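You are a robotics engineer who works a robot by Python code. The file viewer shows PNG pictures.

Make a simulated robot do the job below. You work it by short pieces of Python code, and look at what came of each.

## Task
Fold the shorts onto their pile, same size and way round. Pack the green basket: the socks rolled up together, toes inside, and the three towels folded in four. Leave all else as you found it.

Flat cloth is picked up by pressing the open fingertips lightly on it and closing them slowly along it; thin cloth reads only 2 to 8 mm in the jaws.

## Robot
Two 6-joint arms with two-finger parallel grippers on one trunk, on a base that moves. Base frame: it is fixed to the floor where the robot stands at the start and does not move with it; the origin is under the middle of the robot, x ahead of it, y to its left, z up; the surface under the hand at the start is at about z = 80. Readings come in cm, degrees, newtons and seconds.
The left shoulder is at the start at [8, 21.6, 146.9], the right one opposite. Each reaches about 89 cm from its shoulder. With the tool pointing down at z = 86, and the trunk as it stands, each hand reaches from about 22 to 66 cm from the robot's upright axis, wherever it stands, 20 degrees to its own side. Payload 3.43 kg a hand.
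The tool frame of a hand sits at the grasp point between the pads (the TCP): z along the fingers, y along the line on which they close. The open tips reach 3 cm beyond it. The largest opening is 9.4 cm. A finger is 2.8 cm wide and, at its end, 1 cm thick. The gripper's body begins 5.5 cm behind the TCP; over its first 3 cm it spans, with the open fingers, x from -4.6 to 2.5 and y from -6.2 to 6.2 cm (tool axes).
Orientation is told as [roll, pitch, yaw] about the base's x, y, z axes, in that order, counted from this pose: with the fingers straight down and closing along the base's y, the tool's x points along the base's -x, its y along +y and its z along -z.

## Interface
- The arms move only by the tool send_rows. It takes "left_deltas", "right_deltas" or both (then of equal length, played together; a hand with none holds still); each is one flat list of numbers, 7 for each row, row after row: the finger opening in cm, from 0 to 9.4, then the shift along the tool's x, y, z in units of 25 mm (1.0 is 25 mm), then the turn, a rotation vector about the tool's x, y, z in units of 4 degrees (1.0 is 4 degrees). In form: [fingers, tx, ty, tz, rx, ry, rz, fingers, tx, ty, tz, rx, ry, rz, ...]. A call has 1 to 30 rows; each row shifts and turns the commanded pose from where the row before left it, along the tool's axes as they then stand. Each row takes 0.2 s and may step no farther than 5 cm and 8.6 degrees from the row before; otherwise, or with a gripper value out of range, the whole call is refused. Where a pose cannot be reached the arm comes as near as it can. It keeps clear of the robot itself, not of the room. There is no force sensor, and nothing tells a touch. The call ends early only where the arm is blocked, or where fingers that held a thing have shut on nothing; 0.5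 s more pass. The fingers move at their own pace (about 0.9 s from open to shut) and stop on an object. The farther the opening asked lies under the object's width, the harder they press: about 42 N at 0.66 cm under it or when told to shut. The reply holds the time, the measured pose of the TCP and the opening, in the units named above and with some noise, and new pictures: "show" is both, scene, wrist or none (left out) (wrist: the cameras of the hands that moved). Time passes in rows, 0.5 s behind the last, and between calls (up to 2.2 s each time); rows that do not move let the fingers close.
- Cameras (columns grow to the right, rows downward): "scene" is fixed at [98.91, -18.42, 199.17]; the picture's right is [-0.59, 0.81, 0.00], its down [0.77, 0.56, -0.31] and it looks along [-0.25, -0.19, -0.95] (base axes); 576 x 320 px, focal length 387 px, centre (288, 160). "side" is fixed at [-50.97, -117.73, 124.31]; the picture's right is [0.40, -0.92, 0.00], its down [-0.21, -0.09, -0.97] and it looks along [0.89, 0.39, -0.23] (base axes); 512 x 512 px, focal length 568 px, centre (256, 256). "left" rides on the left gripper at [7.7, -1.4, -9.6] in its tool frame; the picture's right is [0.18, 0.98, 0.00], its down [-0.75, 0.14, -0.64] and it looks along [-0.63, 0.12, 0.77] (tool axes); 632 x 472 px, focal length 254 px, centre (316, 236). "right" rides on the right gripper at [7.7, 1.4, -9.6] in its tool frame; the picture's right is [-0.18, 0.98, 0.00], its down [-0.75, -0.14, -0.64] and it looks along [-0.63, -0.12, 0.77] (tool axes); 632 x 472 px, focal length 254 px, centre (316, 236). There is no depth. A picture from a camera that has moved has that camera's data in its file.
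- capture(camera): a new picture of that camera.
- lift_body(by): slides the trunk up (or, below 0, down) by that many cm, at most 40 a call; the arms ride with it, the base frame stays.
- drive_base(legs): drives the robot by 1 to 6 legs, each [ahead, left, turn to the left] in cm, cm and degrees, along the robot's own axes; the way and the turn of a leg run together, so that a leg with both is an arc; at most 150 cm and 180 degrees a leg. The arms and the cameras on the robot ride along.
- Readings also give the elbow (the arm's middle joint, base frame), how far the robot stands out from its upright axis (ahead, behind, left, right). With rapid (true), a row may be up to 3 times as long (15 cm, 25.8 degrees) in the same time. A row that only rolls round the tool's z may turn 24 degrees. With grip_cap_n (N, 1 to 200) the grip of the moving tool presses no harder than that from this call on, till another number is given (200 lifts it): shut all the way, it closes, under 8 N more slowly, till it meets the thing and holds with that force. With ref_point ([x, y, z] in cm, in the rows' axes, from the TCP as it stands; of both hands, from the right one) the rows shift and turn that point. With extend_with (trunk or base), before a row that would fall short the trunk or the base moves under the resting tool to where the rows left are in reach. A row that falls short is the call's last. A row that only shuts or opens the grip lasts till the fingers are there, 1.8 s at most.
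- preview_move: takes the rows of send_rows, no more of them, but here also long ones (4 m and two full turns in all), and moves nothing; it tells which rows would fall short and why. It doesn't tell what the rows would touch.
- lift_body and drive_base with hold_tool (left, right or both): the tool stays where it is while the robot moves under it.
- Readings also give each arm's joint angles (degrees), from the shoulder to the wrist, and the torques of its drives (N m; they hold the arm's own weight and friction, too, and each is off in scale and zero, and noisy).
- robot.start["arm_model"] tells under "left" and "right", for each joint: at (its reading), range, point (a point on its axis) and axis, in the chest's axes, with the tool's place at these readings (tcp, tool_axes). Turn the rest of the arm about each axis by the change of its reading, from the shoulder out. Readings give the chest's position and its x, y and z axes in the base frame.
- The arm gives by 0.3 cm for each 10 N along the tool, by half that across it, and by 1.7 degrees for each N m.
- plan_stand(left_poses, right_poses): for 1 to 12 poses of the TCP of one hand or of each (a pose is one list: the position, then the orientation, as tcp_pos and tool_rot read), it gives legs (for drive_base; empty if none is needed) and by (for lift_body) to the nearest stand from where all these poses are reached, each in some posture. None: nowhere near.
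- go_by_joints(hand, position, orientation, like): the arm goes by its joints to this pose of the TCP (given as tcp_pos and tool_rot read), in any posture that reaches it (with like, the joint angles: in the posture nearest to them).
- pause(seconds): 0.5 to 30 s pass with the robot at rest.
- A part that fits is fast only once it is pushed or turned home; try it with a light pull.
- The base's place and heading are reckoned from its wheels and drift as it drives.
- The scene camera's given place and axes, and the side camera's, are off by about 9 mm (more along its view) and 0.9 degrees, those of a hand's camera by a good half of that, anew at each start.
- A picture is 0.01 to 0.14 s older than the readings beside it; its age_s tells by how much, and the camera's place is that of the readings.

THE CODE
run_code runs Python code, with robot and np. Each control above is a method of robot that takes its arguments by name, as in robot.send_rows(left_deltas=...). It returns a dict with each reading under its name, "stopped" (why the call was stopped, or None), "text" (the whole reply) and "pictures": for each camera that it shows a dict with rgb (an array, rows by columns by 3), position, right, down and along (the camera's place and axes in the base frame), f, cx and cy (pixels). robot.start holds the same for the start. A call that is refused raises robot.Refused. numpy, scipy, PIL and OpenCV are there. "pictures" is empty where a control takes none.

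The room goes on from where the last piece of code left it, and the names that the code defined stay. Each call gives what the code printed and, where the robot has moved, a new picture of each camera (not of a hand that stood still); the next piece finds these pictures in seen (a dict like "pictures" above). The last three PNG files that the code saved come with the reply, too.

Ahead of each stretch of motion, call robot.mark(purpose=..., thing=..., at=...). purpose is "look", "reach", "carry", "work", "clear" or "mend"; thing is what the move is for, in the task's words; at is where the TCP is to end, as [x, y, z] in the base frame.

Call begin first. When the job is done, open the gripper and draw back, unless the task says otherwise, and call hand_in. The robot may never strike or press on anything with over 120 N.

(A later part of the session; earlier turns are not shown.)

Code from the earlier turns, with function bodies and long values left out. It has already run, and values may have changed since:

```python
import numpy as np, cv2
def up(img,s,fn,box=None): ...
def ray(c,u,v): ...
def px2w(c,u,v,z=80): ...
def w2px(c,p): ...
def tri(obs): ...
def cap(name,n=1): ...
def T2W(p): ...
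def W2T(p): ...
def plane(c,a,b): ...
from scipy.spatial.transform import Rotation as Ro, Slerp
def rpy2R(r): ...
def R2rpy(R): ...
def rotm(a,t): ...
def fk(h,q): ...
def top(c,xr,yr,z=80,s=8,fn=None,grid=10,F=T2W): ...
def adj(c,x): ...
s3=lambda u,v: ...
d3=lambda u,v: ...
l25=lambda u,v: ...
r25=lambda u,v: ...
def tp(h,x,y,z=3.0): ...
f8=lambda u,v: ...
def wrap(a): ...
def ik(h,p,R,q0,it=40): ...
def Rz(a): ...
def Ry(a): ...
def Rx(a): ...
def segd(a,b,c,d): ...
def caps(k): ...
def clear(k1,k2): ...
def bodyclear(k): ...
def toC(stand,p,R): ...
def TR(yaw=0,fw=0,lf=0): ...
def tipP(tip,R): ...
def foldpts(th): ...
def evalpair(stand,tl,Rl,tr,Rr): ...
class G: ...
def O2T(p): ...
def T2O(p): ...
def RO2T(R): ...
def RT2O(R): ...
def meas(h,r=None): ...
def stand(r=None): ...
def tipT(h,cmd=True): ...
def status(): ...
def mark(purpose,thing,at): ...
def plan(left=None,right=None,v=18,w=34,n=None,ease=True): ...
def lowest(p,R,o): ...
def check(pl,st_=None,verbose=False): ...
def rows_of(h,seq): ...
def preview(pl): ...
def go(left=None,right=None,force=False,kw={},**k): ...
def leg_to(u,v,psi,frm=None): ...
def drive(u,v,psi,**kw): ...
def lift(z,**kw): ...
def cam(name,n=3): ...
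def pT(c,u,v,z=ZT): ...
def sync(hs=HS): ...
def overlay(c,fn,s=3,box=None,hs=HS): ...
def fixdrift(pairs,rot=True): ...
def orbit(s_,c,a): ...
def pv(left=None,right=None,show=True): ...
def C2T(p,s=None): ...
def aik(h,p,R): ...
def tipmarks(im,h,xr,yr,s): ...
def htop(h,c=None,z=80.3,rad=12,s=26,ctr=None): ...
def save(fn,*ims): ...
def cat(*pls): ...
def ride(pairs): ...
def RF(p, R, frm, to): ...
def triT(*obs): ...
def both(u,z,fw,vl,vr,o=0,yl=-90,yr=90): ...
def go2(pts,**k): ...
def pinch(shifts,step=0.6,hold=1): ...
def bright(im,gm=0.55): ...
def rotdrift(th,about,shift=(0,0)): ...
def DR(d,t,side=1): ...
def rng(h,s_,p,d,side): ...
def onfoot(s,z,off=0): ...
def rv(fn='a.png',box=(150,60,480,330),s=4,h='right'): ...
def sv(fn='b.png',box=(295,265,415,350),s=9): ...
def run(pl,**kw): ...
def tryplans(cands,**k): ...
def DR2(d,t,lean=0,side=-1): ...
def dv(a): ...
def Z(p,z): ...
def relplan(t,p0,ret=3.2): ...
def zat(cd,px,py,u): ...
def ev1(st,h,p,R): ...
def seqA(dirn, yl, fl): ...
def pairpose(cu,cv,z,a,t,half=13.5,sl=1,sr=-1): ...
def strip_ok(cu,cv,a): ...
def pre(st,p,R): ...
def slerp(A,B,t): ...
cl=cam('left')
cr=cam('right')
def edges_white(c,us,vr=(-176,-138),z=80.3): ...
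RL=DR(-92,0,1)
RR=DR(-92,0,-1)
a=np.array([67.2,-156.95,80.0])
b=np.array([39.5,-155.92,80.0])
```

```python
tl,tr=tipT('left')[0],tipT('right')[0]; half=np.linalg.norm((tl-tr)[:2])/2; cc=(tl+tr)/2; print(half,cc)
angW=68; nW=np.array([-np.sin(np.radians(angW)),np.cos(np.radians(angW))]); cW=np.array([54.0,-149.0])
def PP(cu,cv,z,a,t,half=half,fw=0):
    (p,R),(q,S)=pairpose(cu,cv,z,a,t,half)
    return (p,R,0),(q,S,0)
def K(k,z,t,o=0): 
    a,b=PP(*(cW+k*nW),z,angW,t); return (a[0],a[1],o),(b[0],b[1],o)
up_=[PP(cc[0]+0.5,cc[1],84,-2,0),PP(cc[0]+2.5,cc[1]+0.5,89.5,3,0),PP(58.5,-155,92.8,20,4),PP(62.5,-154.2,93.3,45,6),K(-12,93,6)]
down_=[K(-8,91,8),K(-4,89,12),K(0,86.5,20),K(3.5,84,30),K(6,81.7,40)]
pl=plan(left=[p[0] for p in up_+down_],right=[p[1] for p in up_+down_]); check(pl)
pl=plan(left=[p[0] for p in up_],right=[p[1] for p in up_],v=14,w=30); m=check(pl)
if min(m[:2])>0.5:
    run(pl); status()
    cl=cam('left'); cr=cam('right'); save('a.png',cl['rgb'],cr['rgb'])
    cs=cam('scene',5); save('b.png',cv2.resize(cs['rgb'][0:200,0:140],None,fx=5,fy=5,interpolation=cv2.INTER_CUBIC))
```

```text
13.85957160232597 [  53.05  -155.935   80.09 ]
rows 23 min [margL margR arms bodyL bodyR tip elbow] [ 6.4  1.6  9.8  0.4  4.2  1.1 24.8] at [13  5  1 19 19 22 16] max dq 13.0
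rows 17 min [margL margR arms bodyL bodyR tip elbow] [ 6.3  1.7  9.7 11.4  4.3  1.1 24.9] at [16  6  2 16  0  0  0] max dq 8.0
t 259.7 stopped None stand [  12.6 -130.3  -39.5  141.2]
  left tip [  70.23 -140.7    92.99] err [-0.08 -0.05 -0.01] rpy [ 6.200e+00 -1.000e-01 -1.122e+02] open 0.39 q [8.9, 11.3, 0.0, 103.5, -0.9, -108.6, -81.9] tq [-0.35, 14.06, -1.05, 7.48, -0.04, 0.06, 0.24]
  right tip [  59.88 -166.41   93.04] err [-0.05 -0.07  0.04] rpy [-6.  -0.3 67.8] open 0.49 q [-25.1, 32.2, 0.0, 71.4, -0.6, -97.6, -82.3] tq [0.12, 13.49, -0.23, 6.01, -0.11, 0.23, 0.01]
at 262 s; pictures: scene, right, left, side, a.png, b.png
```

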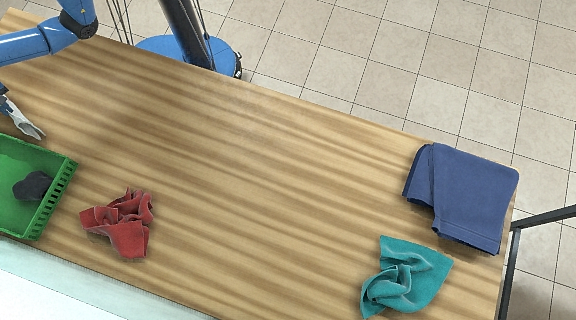

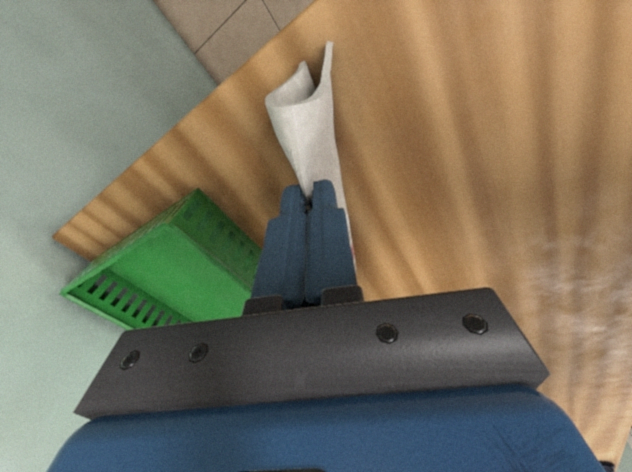

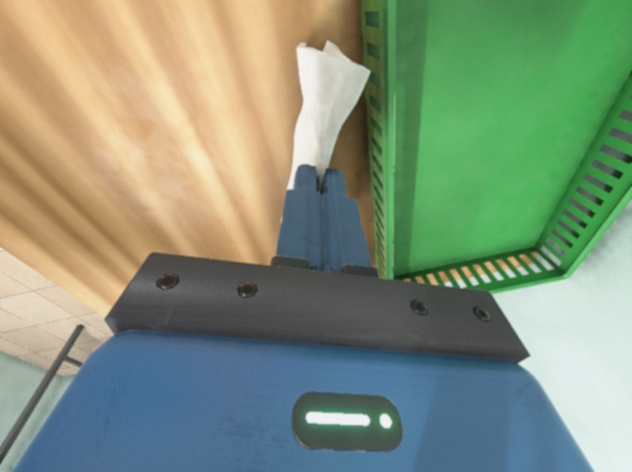

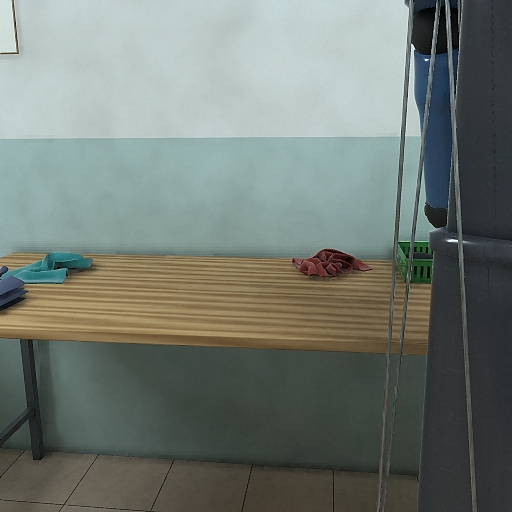

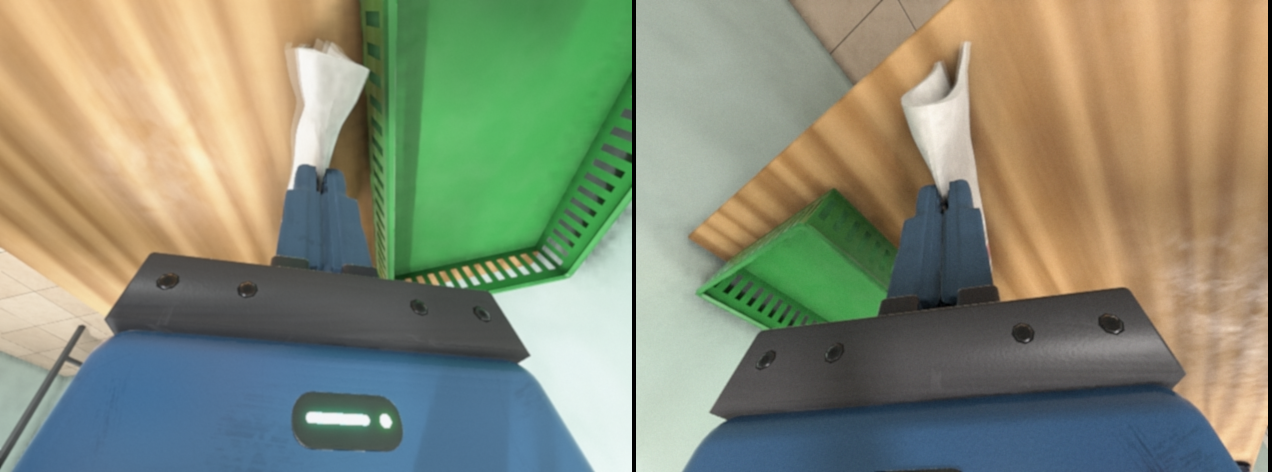

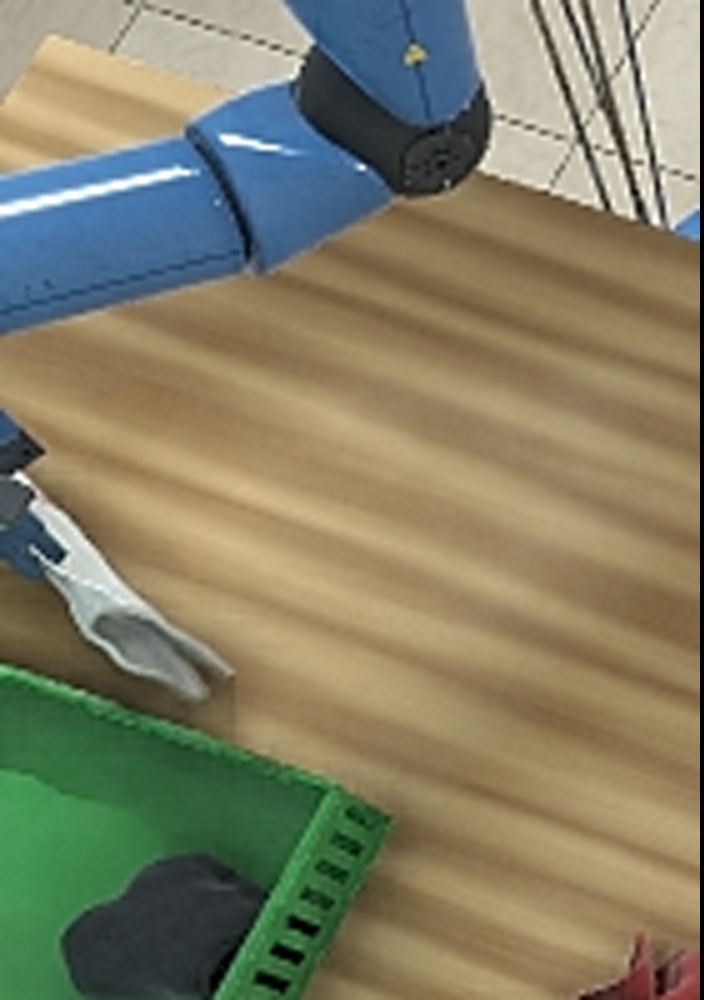

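```python
down_=[K(-8,91.7,8),K(-4,89.8,12),K(0,87.2,20),K(3.5,84.4,30),K(6.3,81.7,38)]
mark('work','white towel',np.r_[cW+6.3*nW,81.7])
go(left=[p[0] for p in down_],right=[p[1] for p in down_],v=11,w=25); status()
cl=cam('left'); cr=cam('right'); save('a.png',cl['rgb'],cr['rgb'])
cs=cam('scene',5); save('b.png',cv2.resize(cs['rgb'][0:200,0:140],None,fx=5,fy=5,interpolation=cv2.INTER_CUBIC))
```

```text
rows 13 min [margL margR arms bodyL bodyR tip elbow] [ 6.4 16.6 17.7  0.3  4.2  1.1 24.8] at [ 0  1  1  8  9 12  4] max dq 9.0
t 266.3 stopped None stand [  12.6 -130.3  -39.5  141.2]
  left tip [  53.34 -133.89   81.65] err [-0.01 -0.1  -0.05] rpy [  38.1    0.  -112. ] open 0.39 q [-13.2, -36.0, 0.0, 115.2, -25.0, -48.1, -47.6] tq [-0.7, -0.36, 0.0, 7.62, -0.32, 0.54, 0.07]
  right tip [  42.88 -159.52   81.65] err [-0.08 -0.03 -0.05] rpy [-37.9  -0.2  67.9] open 0.49 q [-34.6, -17.0, 0.0, 104.1, -13.4, -51.2, -67.7] tq [0.4, 3.12, -0.23, 6.0, -0.25, 0.87, -0.04]
at 266 s; pictures: scene, right, left, side, a.png, b.png
```

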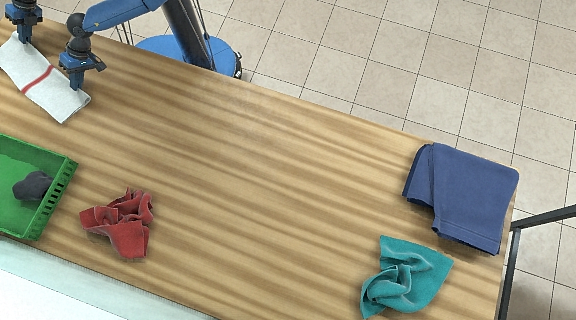

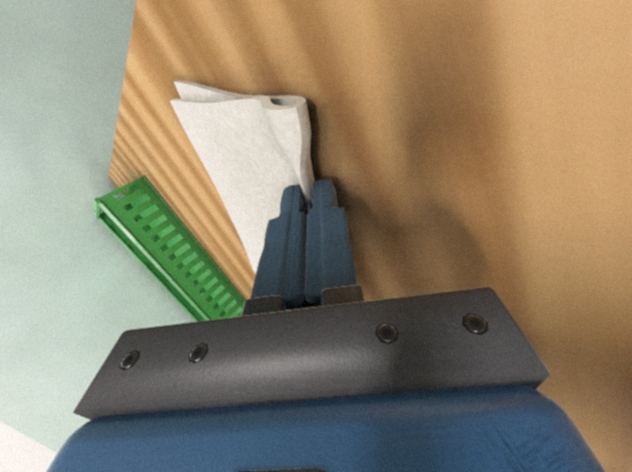

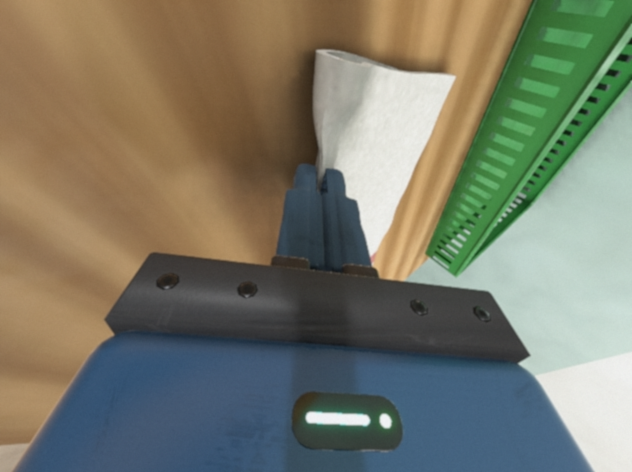

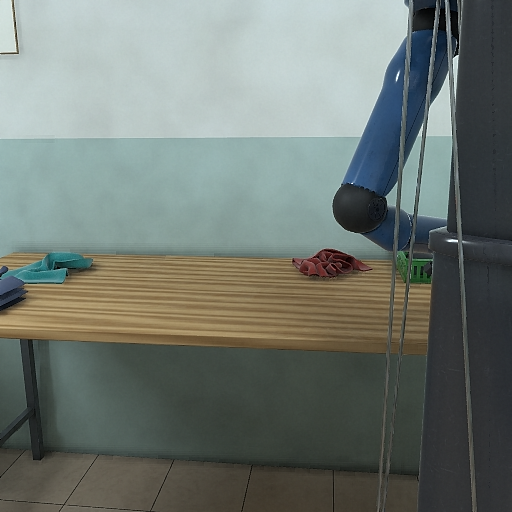

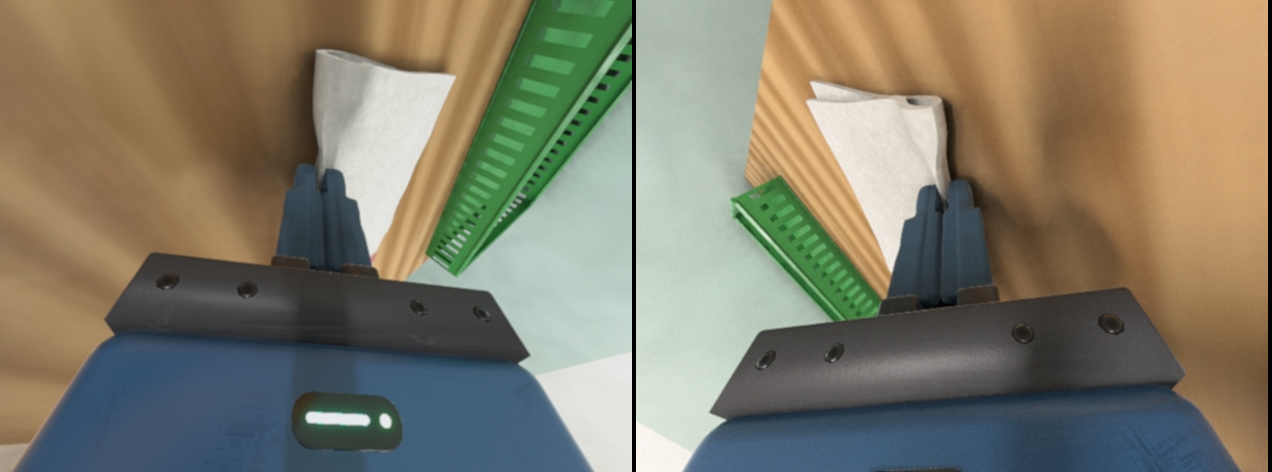

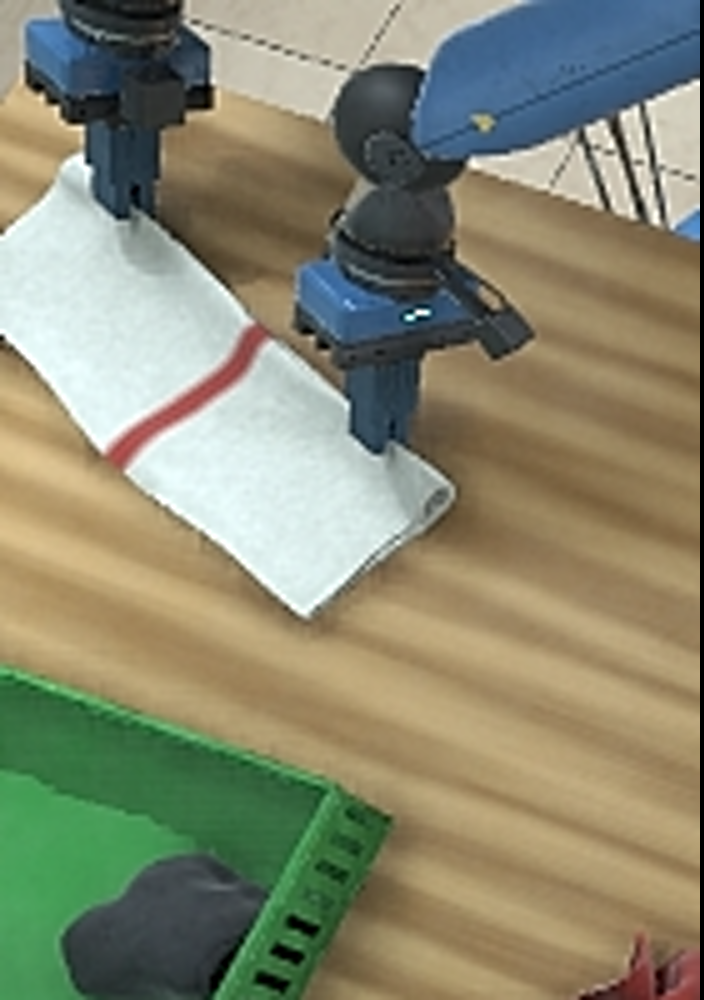

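```python
def rel(h,o=2.6,back=3.2,low=True):
    """open with the lower finger still, then slide out along the tool"""
    p,R=tipT(h); y=R[:,1]*(1 if R[2,1]>0 else -1)   # closing axis, pointing up
    p1=p+y*(o-0.5)/2*0.6; p2=p1-back*R[:,2]
    return [(p1,R,o),(p2,R,o)]
Lw=rel('left'); Rw=rel('right')
R2=DR(-112,0,-1); ctr=np.r_[cW+1.0*nW,91.5]
Lw+=[(Lw[-1][0]+[0.5,-2,4.5],slerp(Lw[-1][1],R2,0.3),4),(ctr,Ro.from_rotvec(np.radians([-2,-6,0])).as_matrix()@R2,7.0)]
Rw+=[(Rw[-1][0]+[-2.5,-1,4],slerp(Rw[-1][1],TR(50,5),0.4),4),([33,-169,92],TR(50,8,-4),5.0)]
mark('clear','white towel',ctr)
go(left=Lw,right=Rw,v=12,w=36); status()
cl=cam('left'); 
cs=cam('scene',5)
a=top(cl,(32,76),(-176,-122),z=80.8,s=13,grid=5); b=top(cs,(32,76),(-176,-122),z=80.8,s=13,grid=5); save('b.png',a); save('c.png',b)
```

```text
rows 20 min [margL margR arms bodyL bodyR tip elbow] [ 5.3  8.3 14.6  1.8  3.5  0.7 24.8] at [18 19 13  1 10  1 16] max dq 8.0
t 270.8 stopped None stand [  12.6 -130.3  -39.5  141.2]
  left tip [  53.07 -148.66   91.55] err [ 0.   -0.04  0.05] rpy [  0.3  -6.2 -22.2] open 7.02 q [-18.5, 0.3, 0.0, 114.5, -4.1, -109.8, 34.3] tq [-0.64, 9.48, -0.75, 7.7, 0.0, 0.15, 0.09]
  right tip [  32.96 -169.03   92.01] err [-0.04 -0.03  0.01] rpy [-8.7 -2.3 50.4] open 4.99 q [-7.3, -7.8, 0.0, 123.4, 1.2, -106.7, -82.0] tq [0.77, 4.83, -0.22, 5.14, -0.08, 0.35, -0.08]
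at 271 s; pictures: scene, right, left, side, b.png, c.png
```

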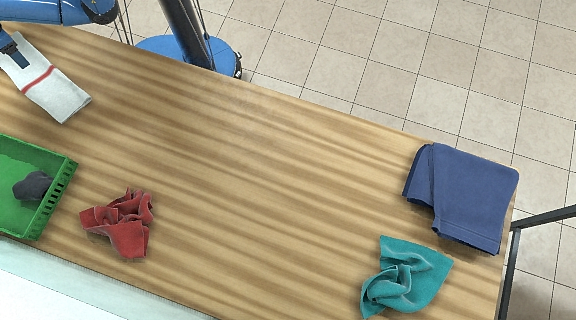

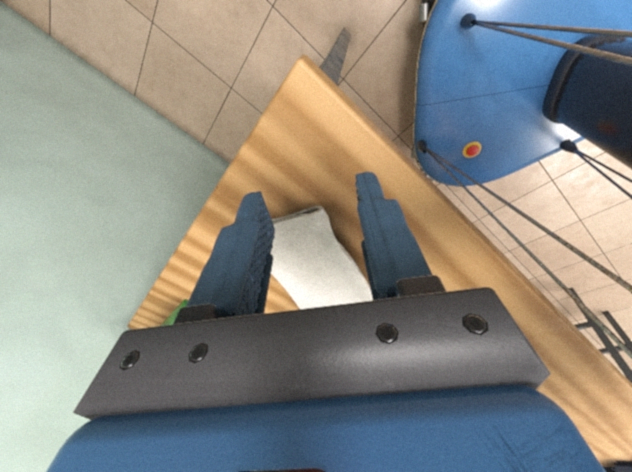

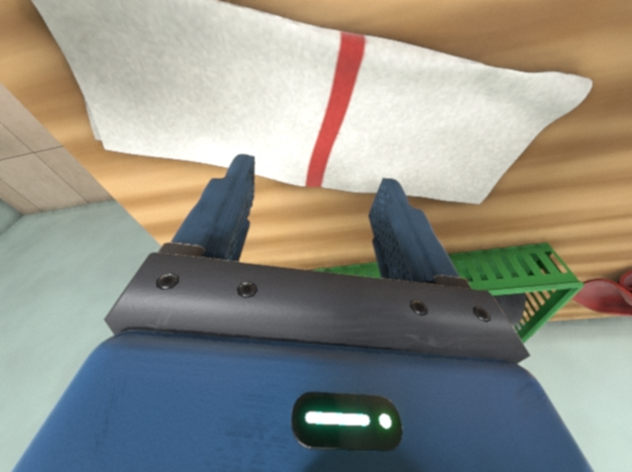

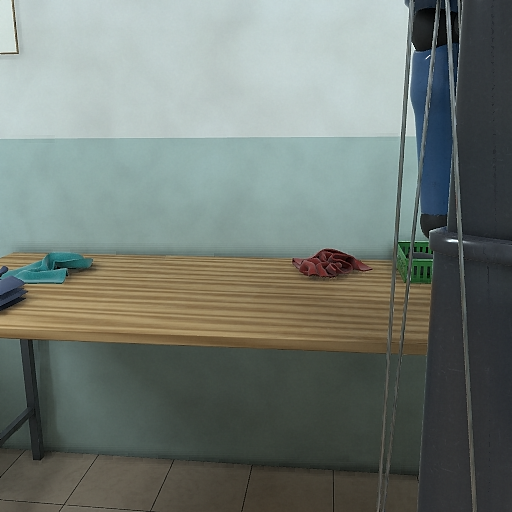

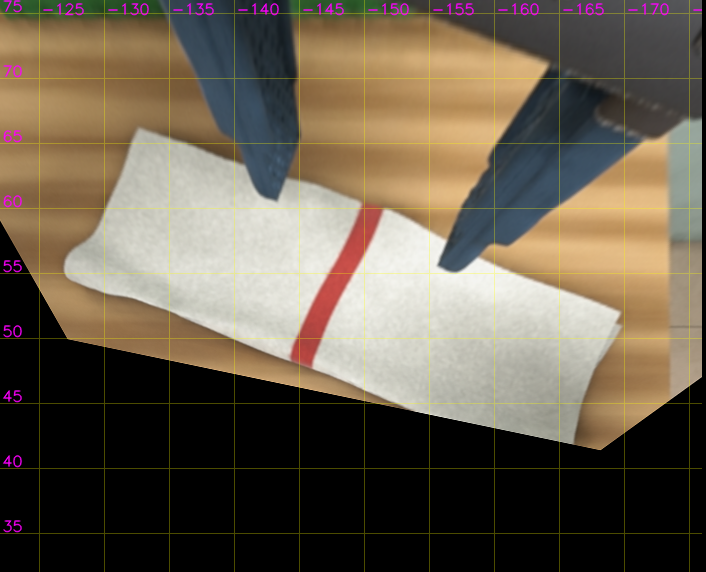

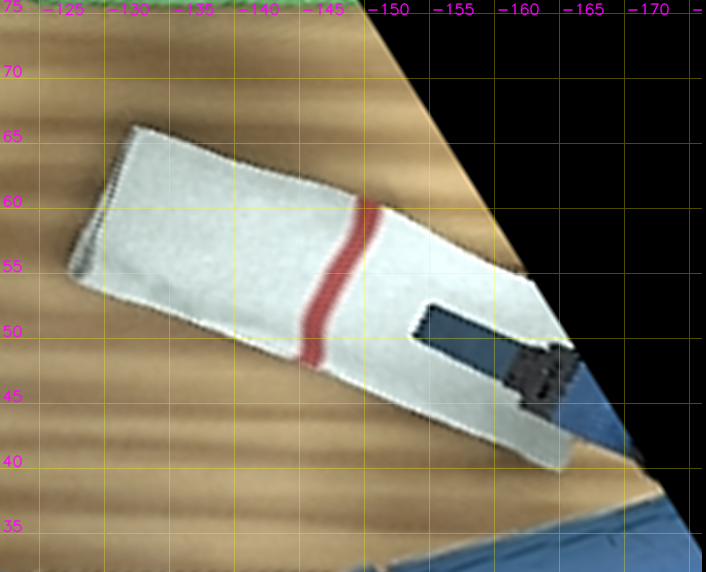

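```python
R2=DR(-111.4,0,-1); a=np.array([52.6,-148.5,80.25])
mark('reach','white towel',a)
go(left=[(a+[0,0,3],R2,7.0),(a,R2,7.0)],v=10); status()
e=np.array([np.cos(np.radians(68.6)),np.sin(np.radians(68.6)),0])
mark('work','white towel',a)
run(pinch({'left':-1.5*e+[0,0,0.05]},step=0.8)); status()
```

```text
rows 8 min [margL margR arms bodyL bodyR tip elbow] [ 5.9  8.3 16.3  5.4  3.7  0.2 24.8] at [0 0 0 0 0 7 0] max dq 4.0
t 272.8 stopped None stand [  12.5 -130.2  -39.5  141.2]
  left tip [  52.63 -148.58   80.66] err [ 0.03 -0.08  0.41] rpy [  0.   -0.3 -21.2] open 7.01 q [-16.5, 0.5, 0.0, 94.5, -0.1, -94.8, 34.8] tq [-1.32, 7.86, -0.83, 4.65, 0.17, 0.31, 0.19]
  right tip [  32.88 -168.98   92.01] err [-0.12  0.02  0.01] rpy [-8.8 -2.3 50.5] open 4.99 q [-7.3, -7.8, 0.0, 123.3, 1.2, -106.6, -82.0] tq [0.16, 4.28, -0.28, 5.28, 0.0, 0.28, -0.01]
t 275.2 stopped None stand [  12.5 -130.2  -39.5  141.2]
  left tip [  52.12 -149.94   80.71] err [ 0.07 -0.05  0.42] rpy [ -0.1  -0.1 -21.3] open 1.04 q [-18.3, 1.9, 0.0, 93.0, 0.0, -94.9, 36.5] tq [-2.37, 7.37, -0.64, 4.01, 0.49, 0.4, 0.18]
  right tip [  32.91 -169.     92.01] err [-0.09  0.    0.01] rpy [-8.8 -2.3 50.4] open 4.99 q [-7.3, -7.8, 0.0, 123.4, 1.2, -106.6, -82.0] tq [0.28, 4.67, -0.35, 5.57, -0.01, 0.26, -0.02]
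at 275 s; pictures: scene, left, side
```

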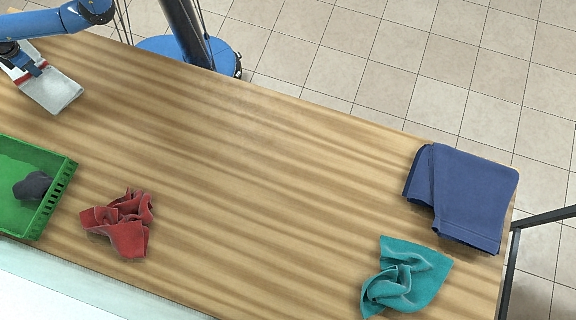

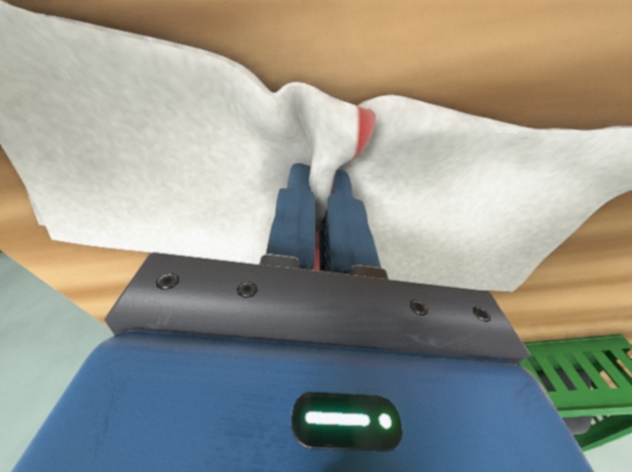

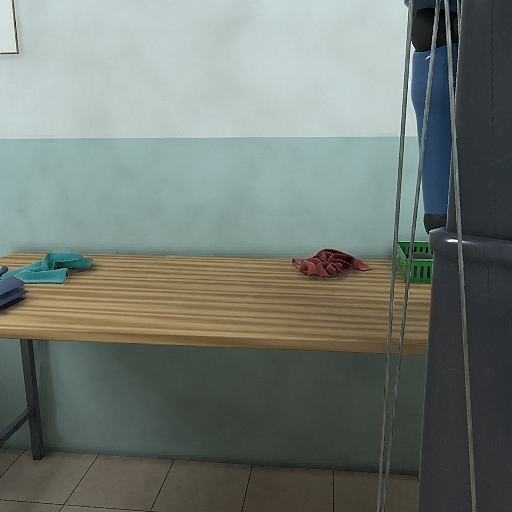

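```python
p,R=tipT('left')
W1=[(p+[0.6,-0.2,4.5],R,0),([55,-151,91],TR(-20,3,0),0),([60.5,-153.5,97.5],TR(-15,6,-3),0),([67,-156.5,103],TR(-8,7,-8),0),([74,-159.5,106],TR(-3,7,-12),0)]
W2=[([81,-162,106.2],TR(0,7,-16),0),([85,-163.5,104],TR(0,7,-18),0),([85,-164,100],TR(0,7,-19),0)]
W3=[([85,-161,97.3],TR(0,6,-18),0),([85,-157,95],TR(0,5,-18),0),([84.8,-153,91.8],TR(0,4,-20),0),([84.6,-149.5,88],TR(0,3,-26),0),([84.5,-146.5,84.5],TR(0,2,-33),0),([84.5,-145,82.8],TR(0,2,-38),0)]
check(plan(left=W1+W2+W3,v=14),verbose=False)
pl=plan(left=W1,v=15); m=check(pl)
if min(m[:2])>0.5:
    mark('carry','white towel',[84.5,-145,82.8])
    run(pl); status()
    cs=cam('scene',5); save('b.png',cv2.resize(cs['rgb'][0:240,0:140],None,fx=4,fy=4,interpolation=cv2.INTER_CUBIC))
    cr=cam('right'); cl=cam('left'); save('a.png',cl['rgb'],cr['rgb'])
```

```text
rows 31 min [margL margR arms bodyL bodyR tip elbow] [-1.4  8.3 16.   5.8  3.8  1.3 24.8] at [9 0 3 0 0 0 0] max dq 11.0
rows 15 min [margL margR arms bodyL bodyR tip elbow] [-1.3  8.3 16.   5.8  3.8  1.3 24.8] at [9 0 3 0 0 0 0] max dq 5.0
at 275 s; pictures: none, as the robot has not moved
```

```python
W1=[(p+[0.6,-0.2,4.5],R,0),([55.5,-151.3,91],TR(-20,5,-1),0),([61.5,-154,97.5],TR(-15,9,-5),0),([68,-157,103],TR(-8,10,-10),0),([74,-159.7,106],TR(-3,9,-13),0)]
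pl=plan(left=W1,v=15); m=check(pl)
if min(m[:2])>0.5:
    mark('carry','white towel',[84.5,-145,82.8])
    run(pl); status()
    cs=cam('scene',5); save('b.png',cv2.resize(cs['rgb'][0:240,0:140],None,fx=4,fy=4,interpolation=cv2.INTER_CUBIC))
    cr=cam('right'); cl=cam('left'); save('a.png',cl['rgb'],cr['rgb'])
```

```text
rows 15 min [margL margR arms bodyL bodyR tip elbow] [ 2.4  8.3 16.   5.8  3.8  1.3 24.8] at [9 0 3 0 0 0 0] max dq 4.0
t 278.7 stopped None stand [  12.6 -130.3  -39.5  141.2]
  left tip [  73.95 -159.73  106.  ] err [-0.05 -0.03 -0.  ] rpy [-12.7 -10.   -1.9] open 0.97 q [-4.0, 34.6, 0.0, 90.2, 3.2, -108.9, 41.9] tq [-1.67, 20.24, -1.54, 7.61, 0.12, 0.23, 0.24]
  right tip [  32.97 -169.06   91.97] err [-0.03 -0.06 -0.03] rpy [-8.7 -2.3 50.4] open 4.99 q [-7.3, -7.8, 0.0, 123.4, 1.2, -106.7, -82.0] tq [0.2, 4.82, -0.17, 5.41, 0.0, 0.24, -0.01]
at 280 s; pictures: scene, left, side, b.png, a.png
```

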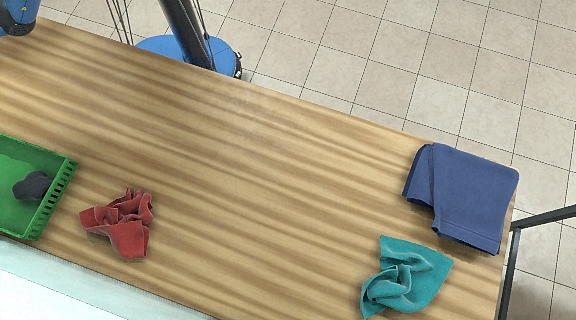

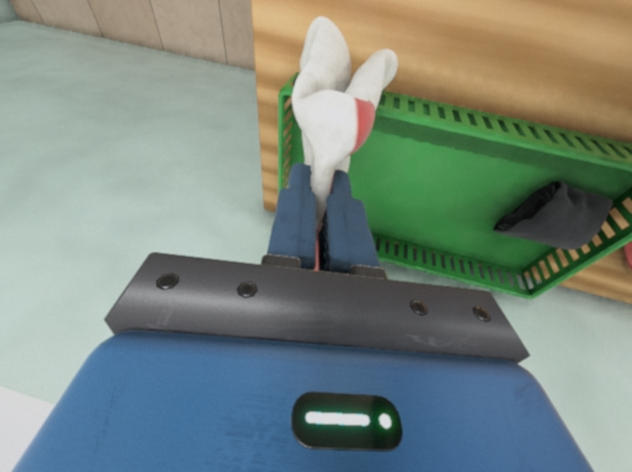

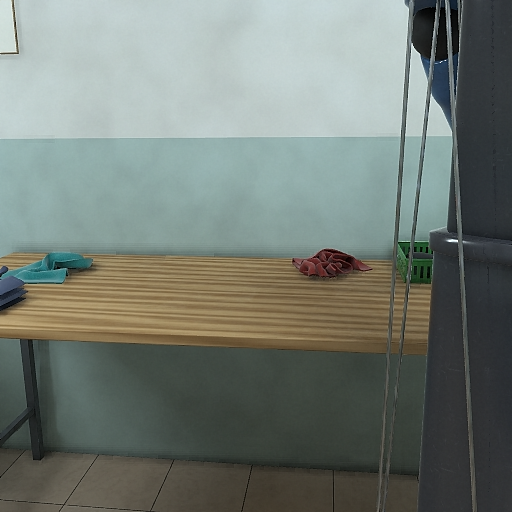

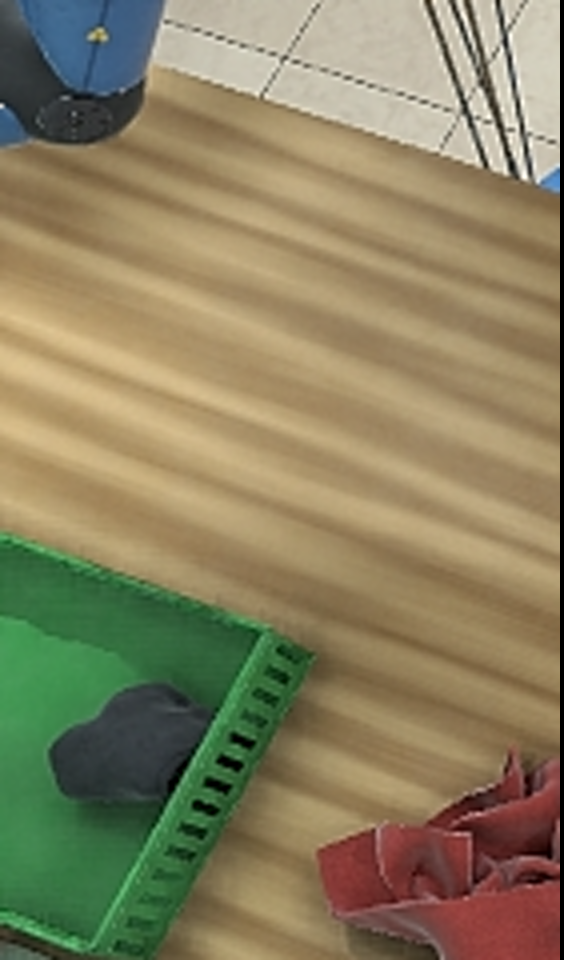

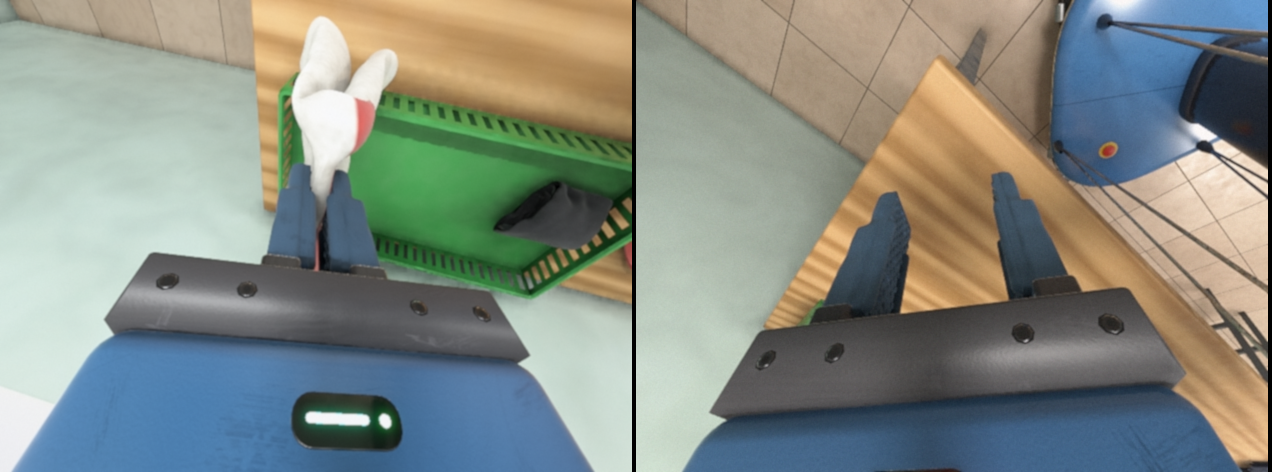

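```python
print('ends',pT(cl,322,18,88.5).round(1),pT(cl,390,51,88.5).round(1))
top(cl,(62,108),(-178,-114),z=86.7,s=16,fn='a.png',grid=2)
rv('b.png',box=(230,0,450,220),s=5,h='left')
```

```text
ends [  68.9 -164.3   88.5] [  70.3 -157.6   88.5]
at 280 s; pictures: a.png, b.png
```

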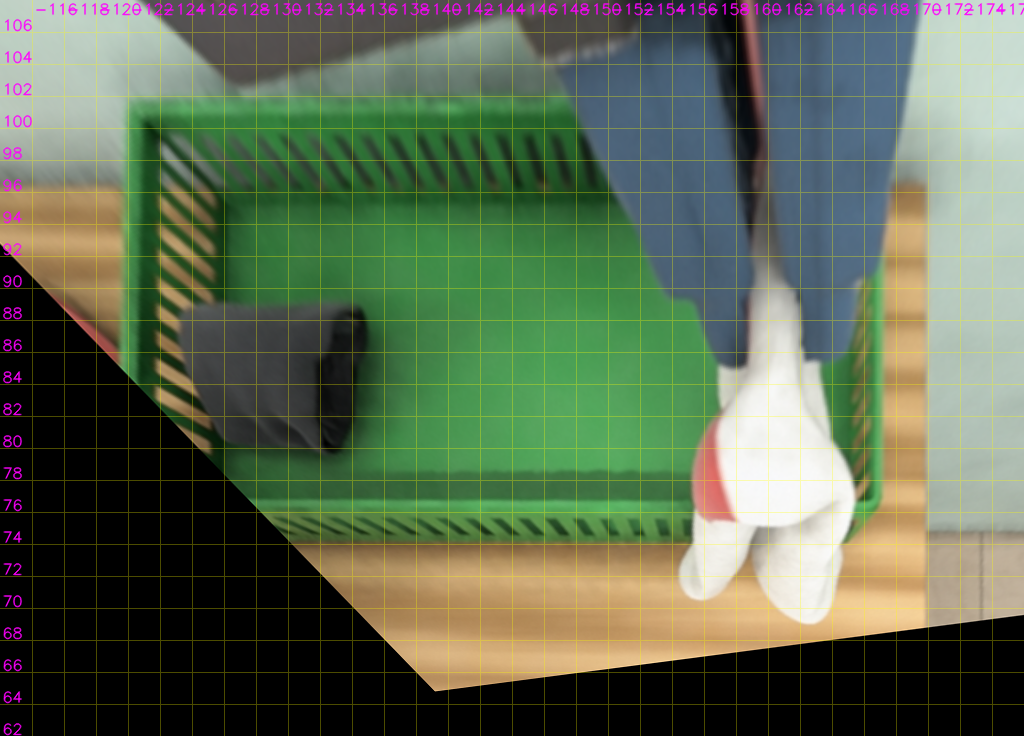

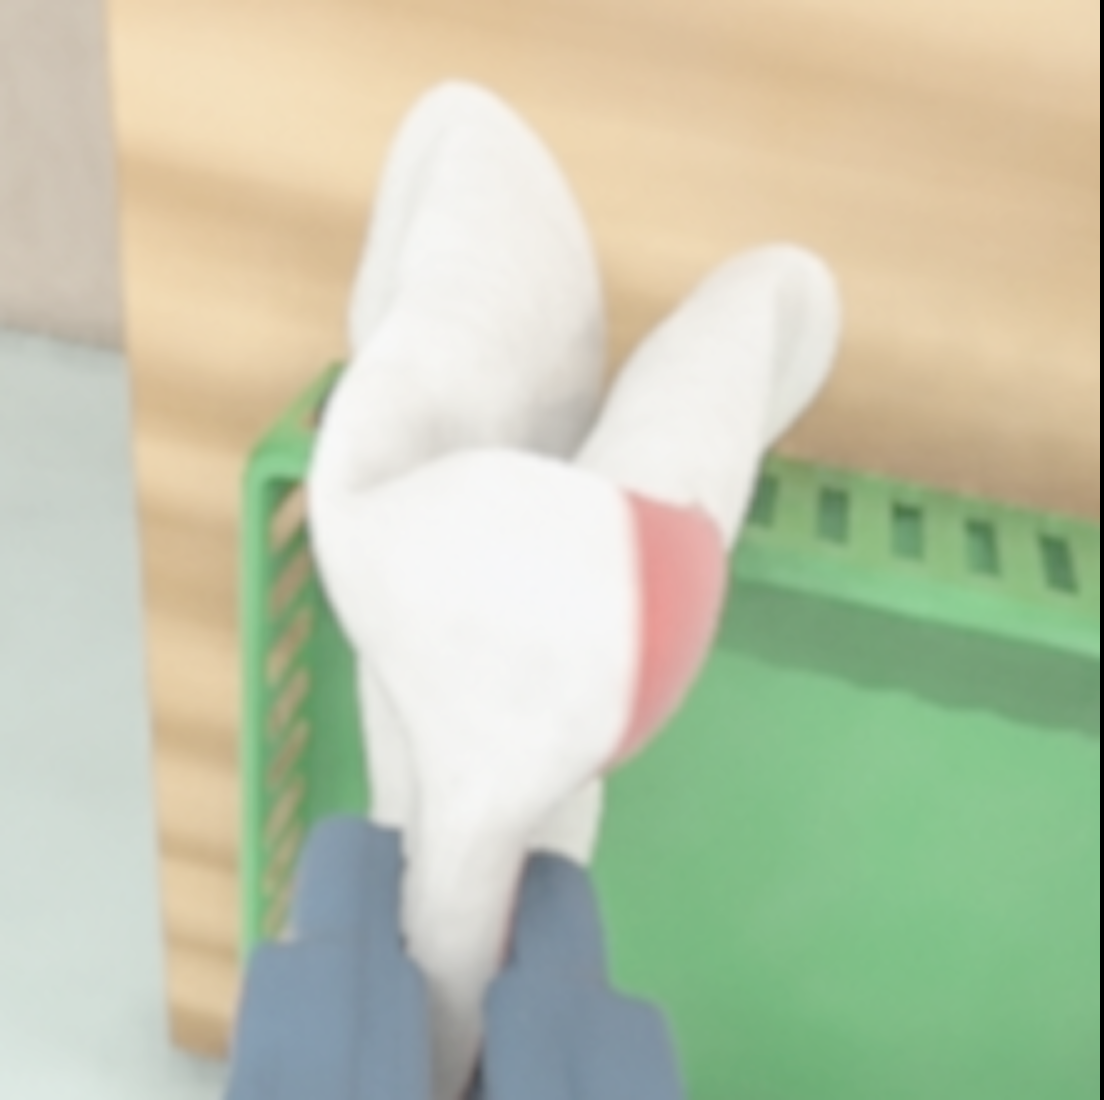

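```python
W2=[([81,-160.8,106.2],TR(0,7,-12),0),([85,-161.2,104],TR(0,6,-12),0),([85,-161.6,100.2],TR(0,5,-17),0),([85,-160,98],TR(0,4,-24),0),([85,-157,96],TR(0,3,-25),0)]
mark('carry','white towel',[84.5,-144,82.8])
go(left=W2,v=10,w=25); status()
cl=rv('b.png',box=(130,0,500,260),s=3,h='left')
```

```text
rows 14 min [margL margR arms bodyL bodyR tip elbow] [ 6.4  8.3 27.6 20.   3.7 15.5 24.8] at [ 0  0  0  0  0 13  0] max dq 8.0
t 282.9 stopped None stand [  12.6 -130.3  -39.5  141.2]
  left tip [  85.   -157.02   95.96] err [-0.   -0.02 -0.04] rpy [-25.   -3.    0.8] open 0.96 q [10.5, 41.0, 0.0, 57.3, 20.2, -83.3, 29.4] tq [-0.83, 22.83, -1.03, 8.12, 0.58, 0.33, 0.12]
  right tip [  32.98 -169.05   91.97] err [-0.02 -0.05 -0.03] rpy [-8.7 -2.3 50.4] open 4.99 q [-7.3, -7.8, 0.0, 123.4, 1.2, -106.6, -82.0] tq [0.24, 4.55, -0.23, 5.53, -0.02, 0.2, -0.01]
at 284 s; pictures: scene, left, side, b.png
```

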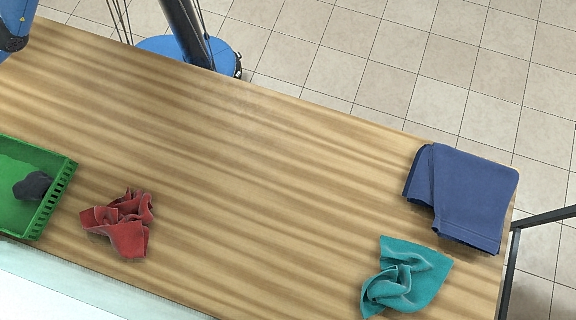

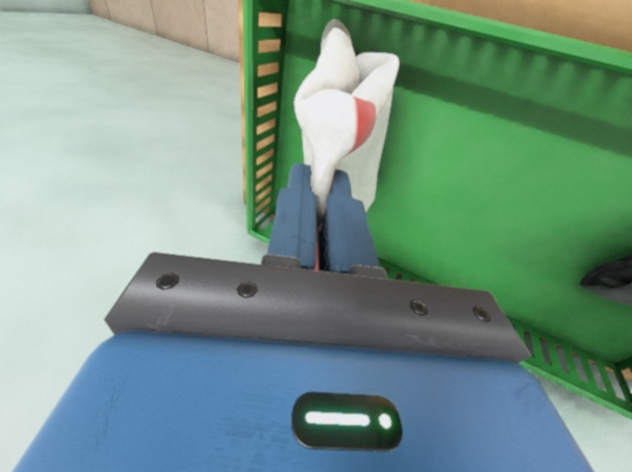

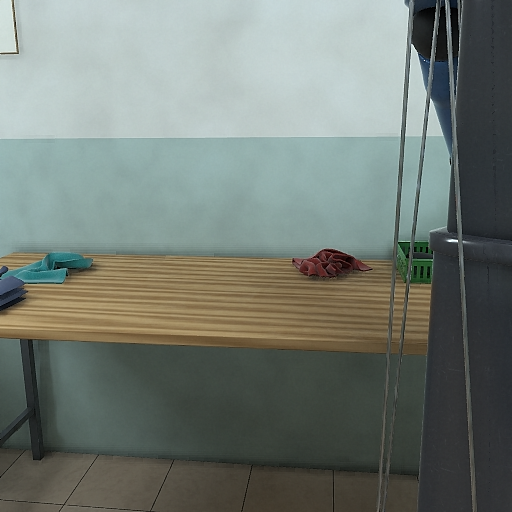

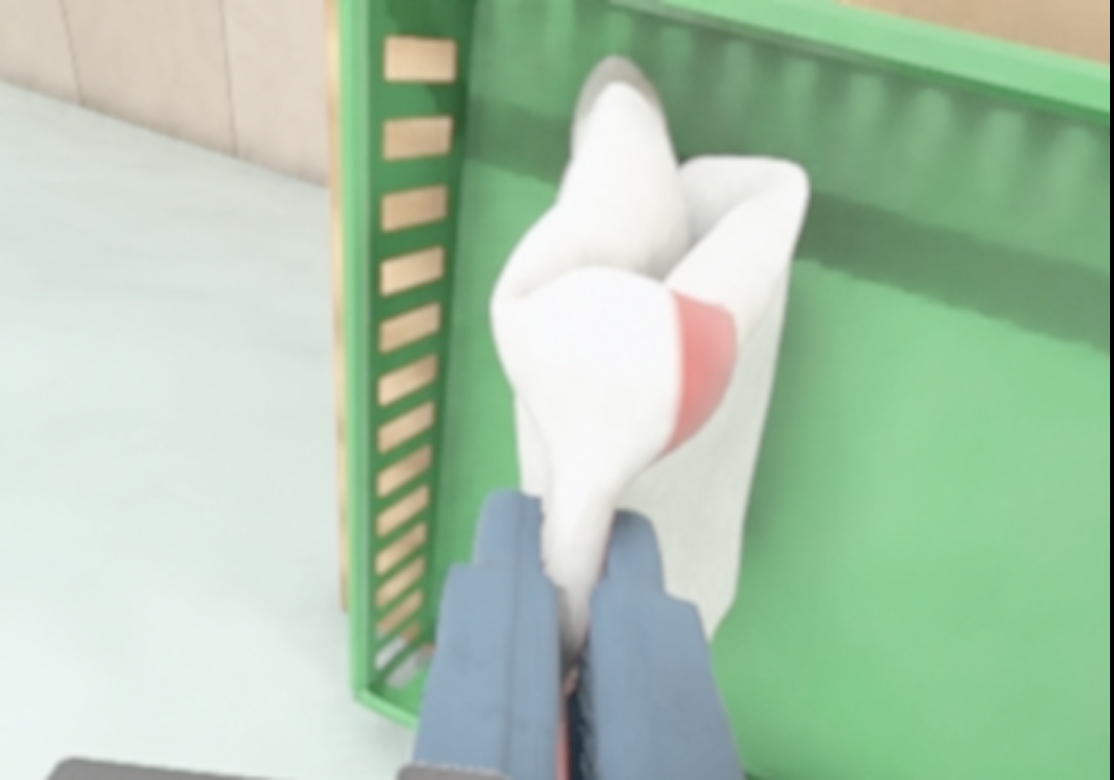

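```python
print(pT(cl,130+690/3,160/3,80.8).round(1),pT(cl,130+615/3,58/3,80.8).round(1))
W3=[([84.9,-153.5,92.8],TR(0,3,-27),0),([84.8,-150,89],TR(0,2,-31),0),([84.7,-147.2,85.4],TR(0,2,-36),0),([84.6,-145.6,83.0],TR(0,2,-42),0)]
go(left=W3,v=10,w=25); status()
cl=rv('b.png',box=(100,0,500,280),s=3,h='left')
```

```text
[  79.9 -160.9   80.8] [  78.  -163.8   80.8]
rows 12 min [margL margR arms bodyL bodyR tip elbow] [ 9.5  8.3 32.1 22.2  3.7  2.3 24.8] at [11  0  0  7  0 11  0] max dq 5.0
t 286.6 stopped None stand [  12.6 -130.3  -39.5  141.2]
  left tip [  84.66 -145.65   83.01] err [ 0.06 -0.05  0.01] rpy [-41.9  -2.    0.7] open 0.95 q [27.2, 33.6, 0.0, 40.0, 44.2, -67.7, -3.1] tq [-0.84, 18.94, -0.39, 7.04, 0.79, -0.07, 0.11]
  right tip [  32.97 -169.06   91.96] err [-0.03 -0.06 -0.04] rpy [-8.7 -2.3 50.4] open 4.99 q [-7.3, -7.8, 0.0, 123.4, 1.2, -106.6, -82.0] tq [0.18, 4.62, -0.28, 5.39, -0.01, 0.22, -0.01]
at 287 s; pictures: scene, left, side, b.png
```

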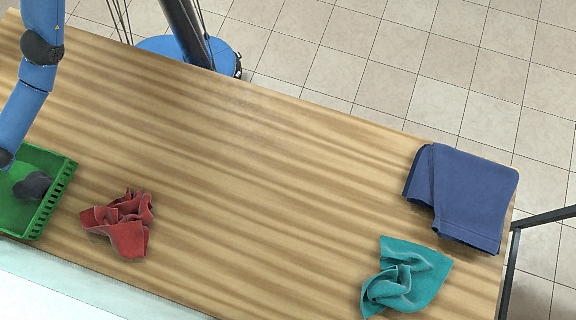

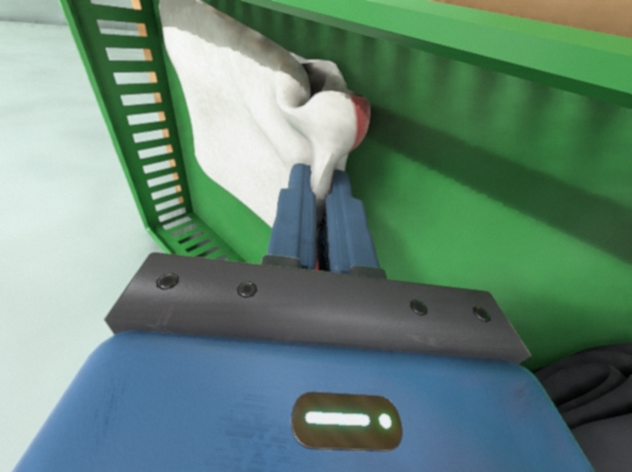

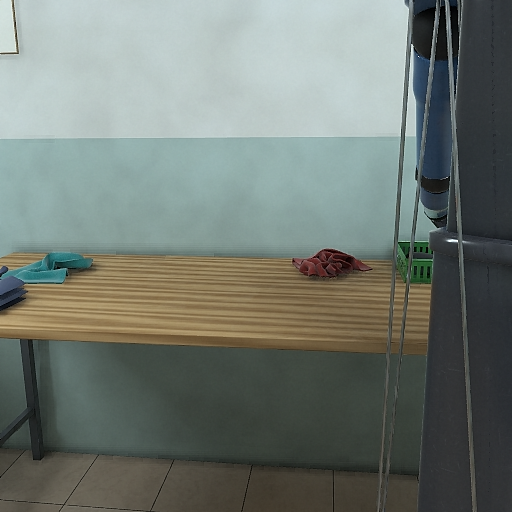

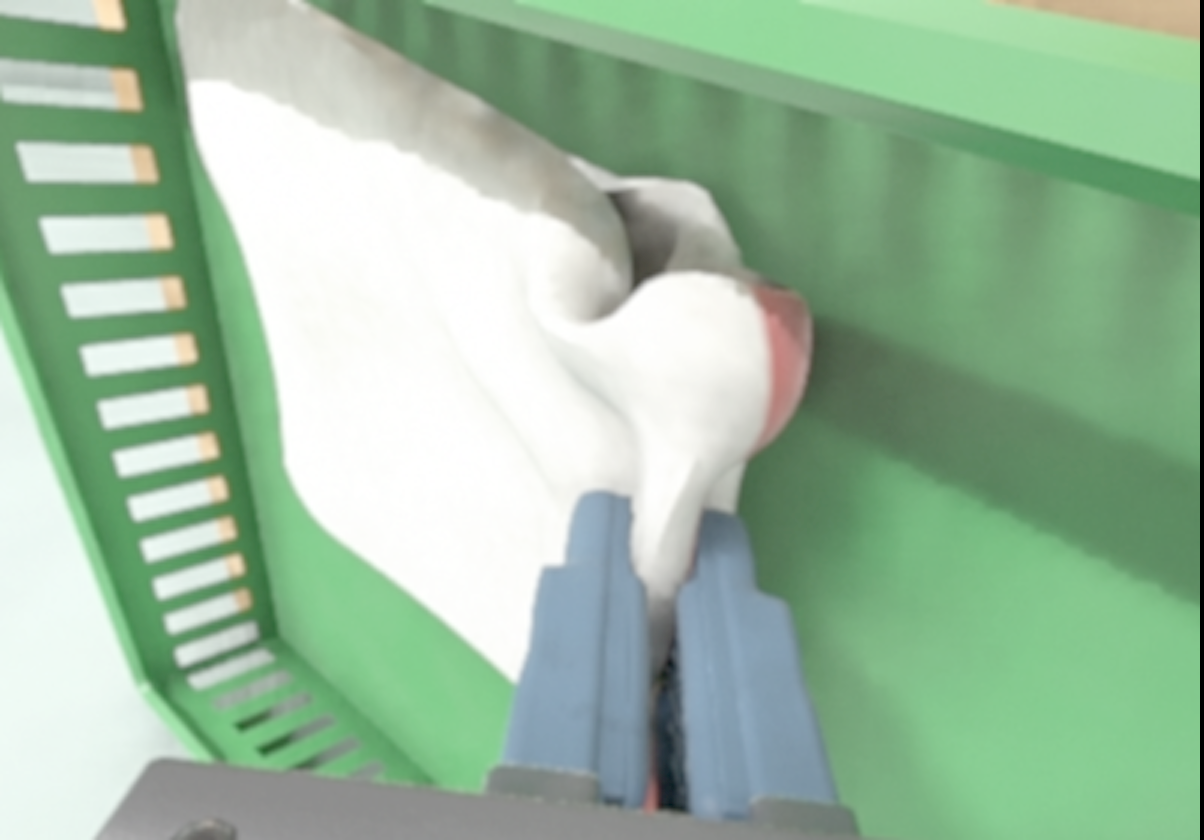

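```python
go(left=[([84.6,-143.8,82.6],TR(0,2,-42),0)],v=6)
Lw=rel('left',o=3.0,back=4.2)
Lw+=[([84,-140,92],TR(0,5,-25),3.5),([80,-143,99],TR(0,8,-10),4.5)]
mark('clear','white towel',[80,-143,99])
go(left=Lw,v=10,w=28); status()
cl=rv('b.png',box=(100,0,560,280),s=2.6,h='left')
top(cl,(72,106),(-172,-118),z=82,s=20,fn='a.png',grid=2)
```

```text
rows 4 min [margL margR arms bodyL bodyR tip elbow] [ 9.5  8.3 32.1 23.1  3.7  1.9 24.8] at [0 0 0 3 0 3 0] max dq 0.0
rows 14 min [margL margR arms bodyL bodyR tip elbow] [ 8.2  8.3 32.1 18.2  3.7  1.4 24.8] at [13  0  0 13  0  1  0] max dq 8.0
t 291.1 stopped None stand [  12.6 -130.3  -39.5  141.2]
  left tip [  80.02 -143.06   98.99] err [ 0.02 -0.06 -0.01] rpy [-10.4  -8.    0.9] open 4.4 q [15.1, 25.4, 0.0, 93.0, 6.3, -106.6, 27.1] tq [-0.77, 18.39, -0.94, 7.28, 0.27, 0.27, 0.12]
  right tip [  32.97 -169.06   91.97] err [-0.03 -0.06 -0.03] rpy [-8.7 -2.3 50.4] open 4.99 q [-7.3, -7.8, 0.0, 123.4, 1.2, -106.6, -82.0] tq [0.22, 4.51, -0.3, 5.47, 0.01, 0.24, -0.03]
at 291 s; pictures: scene, left, side, b.png, a.png
```

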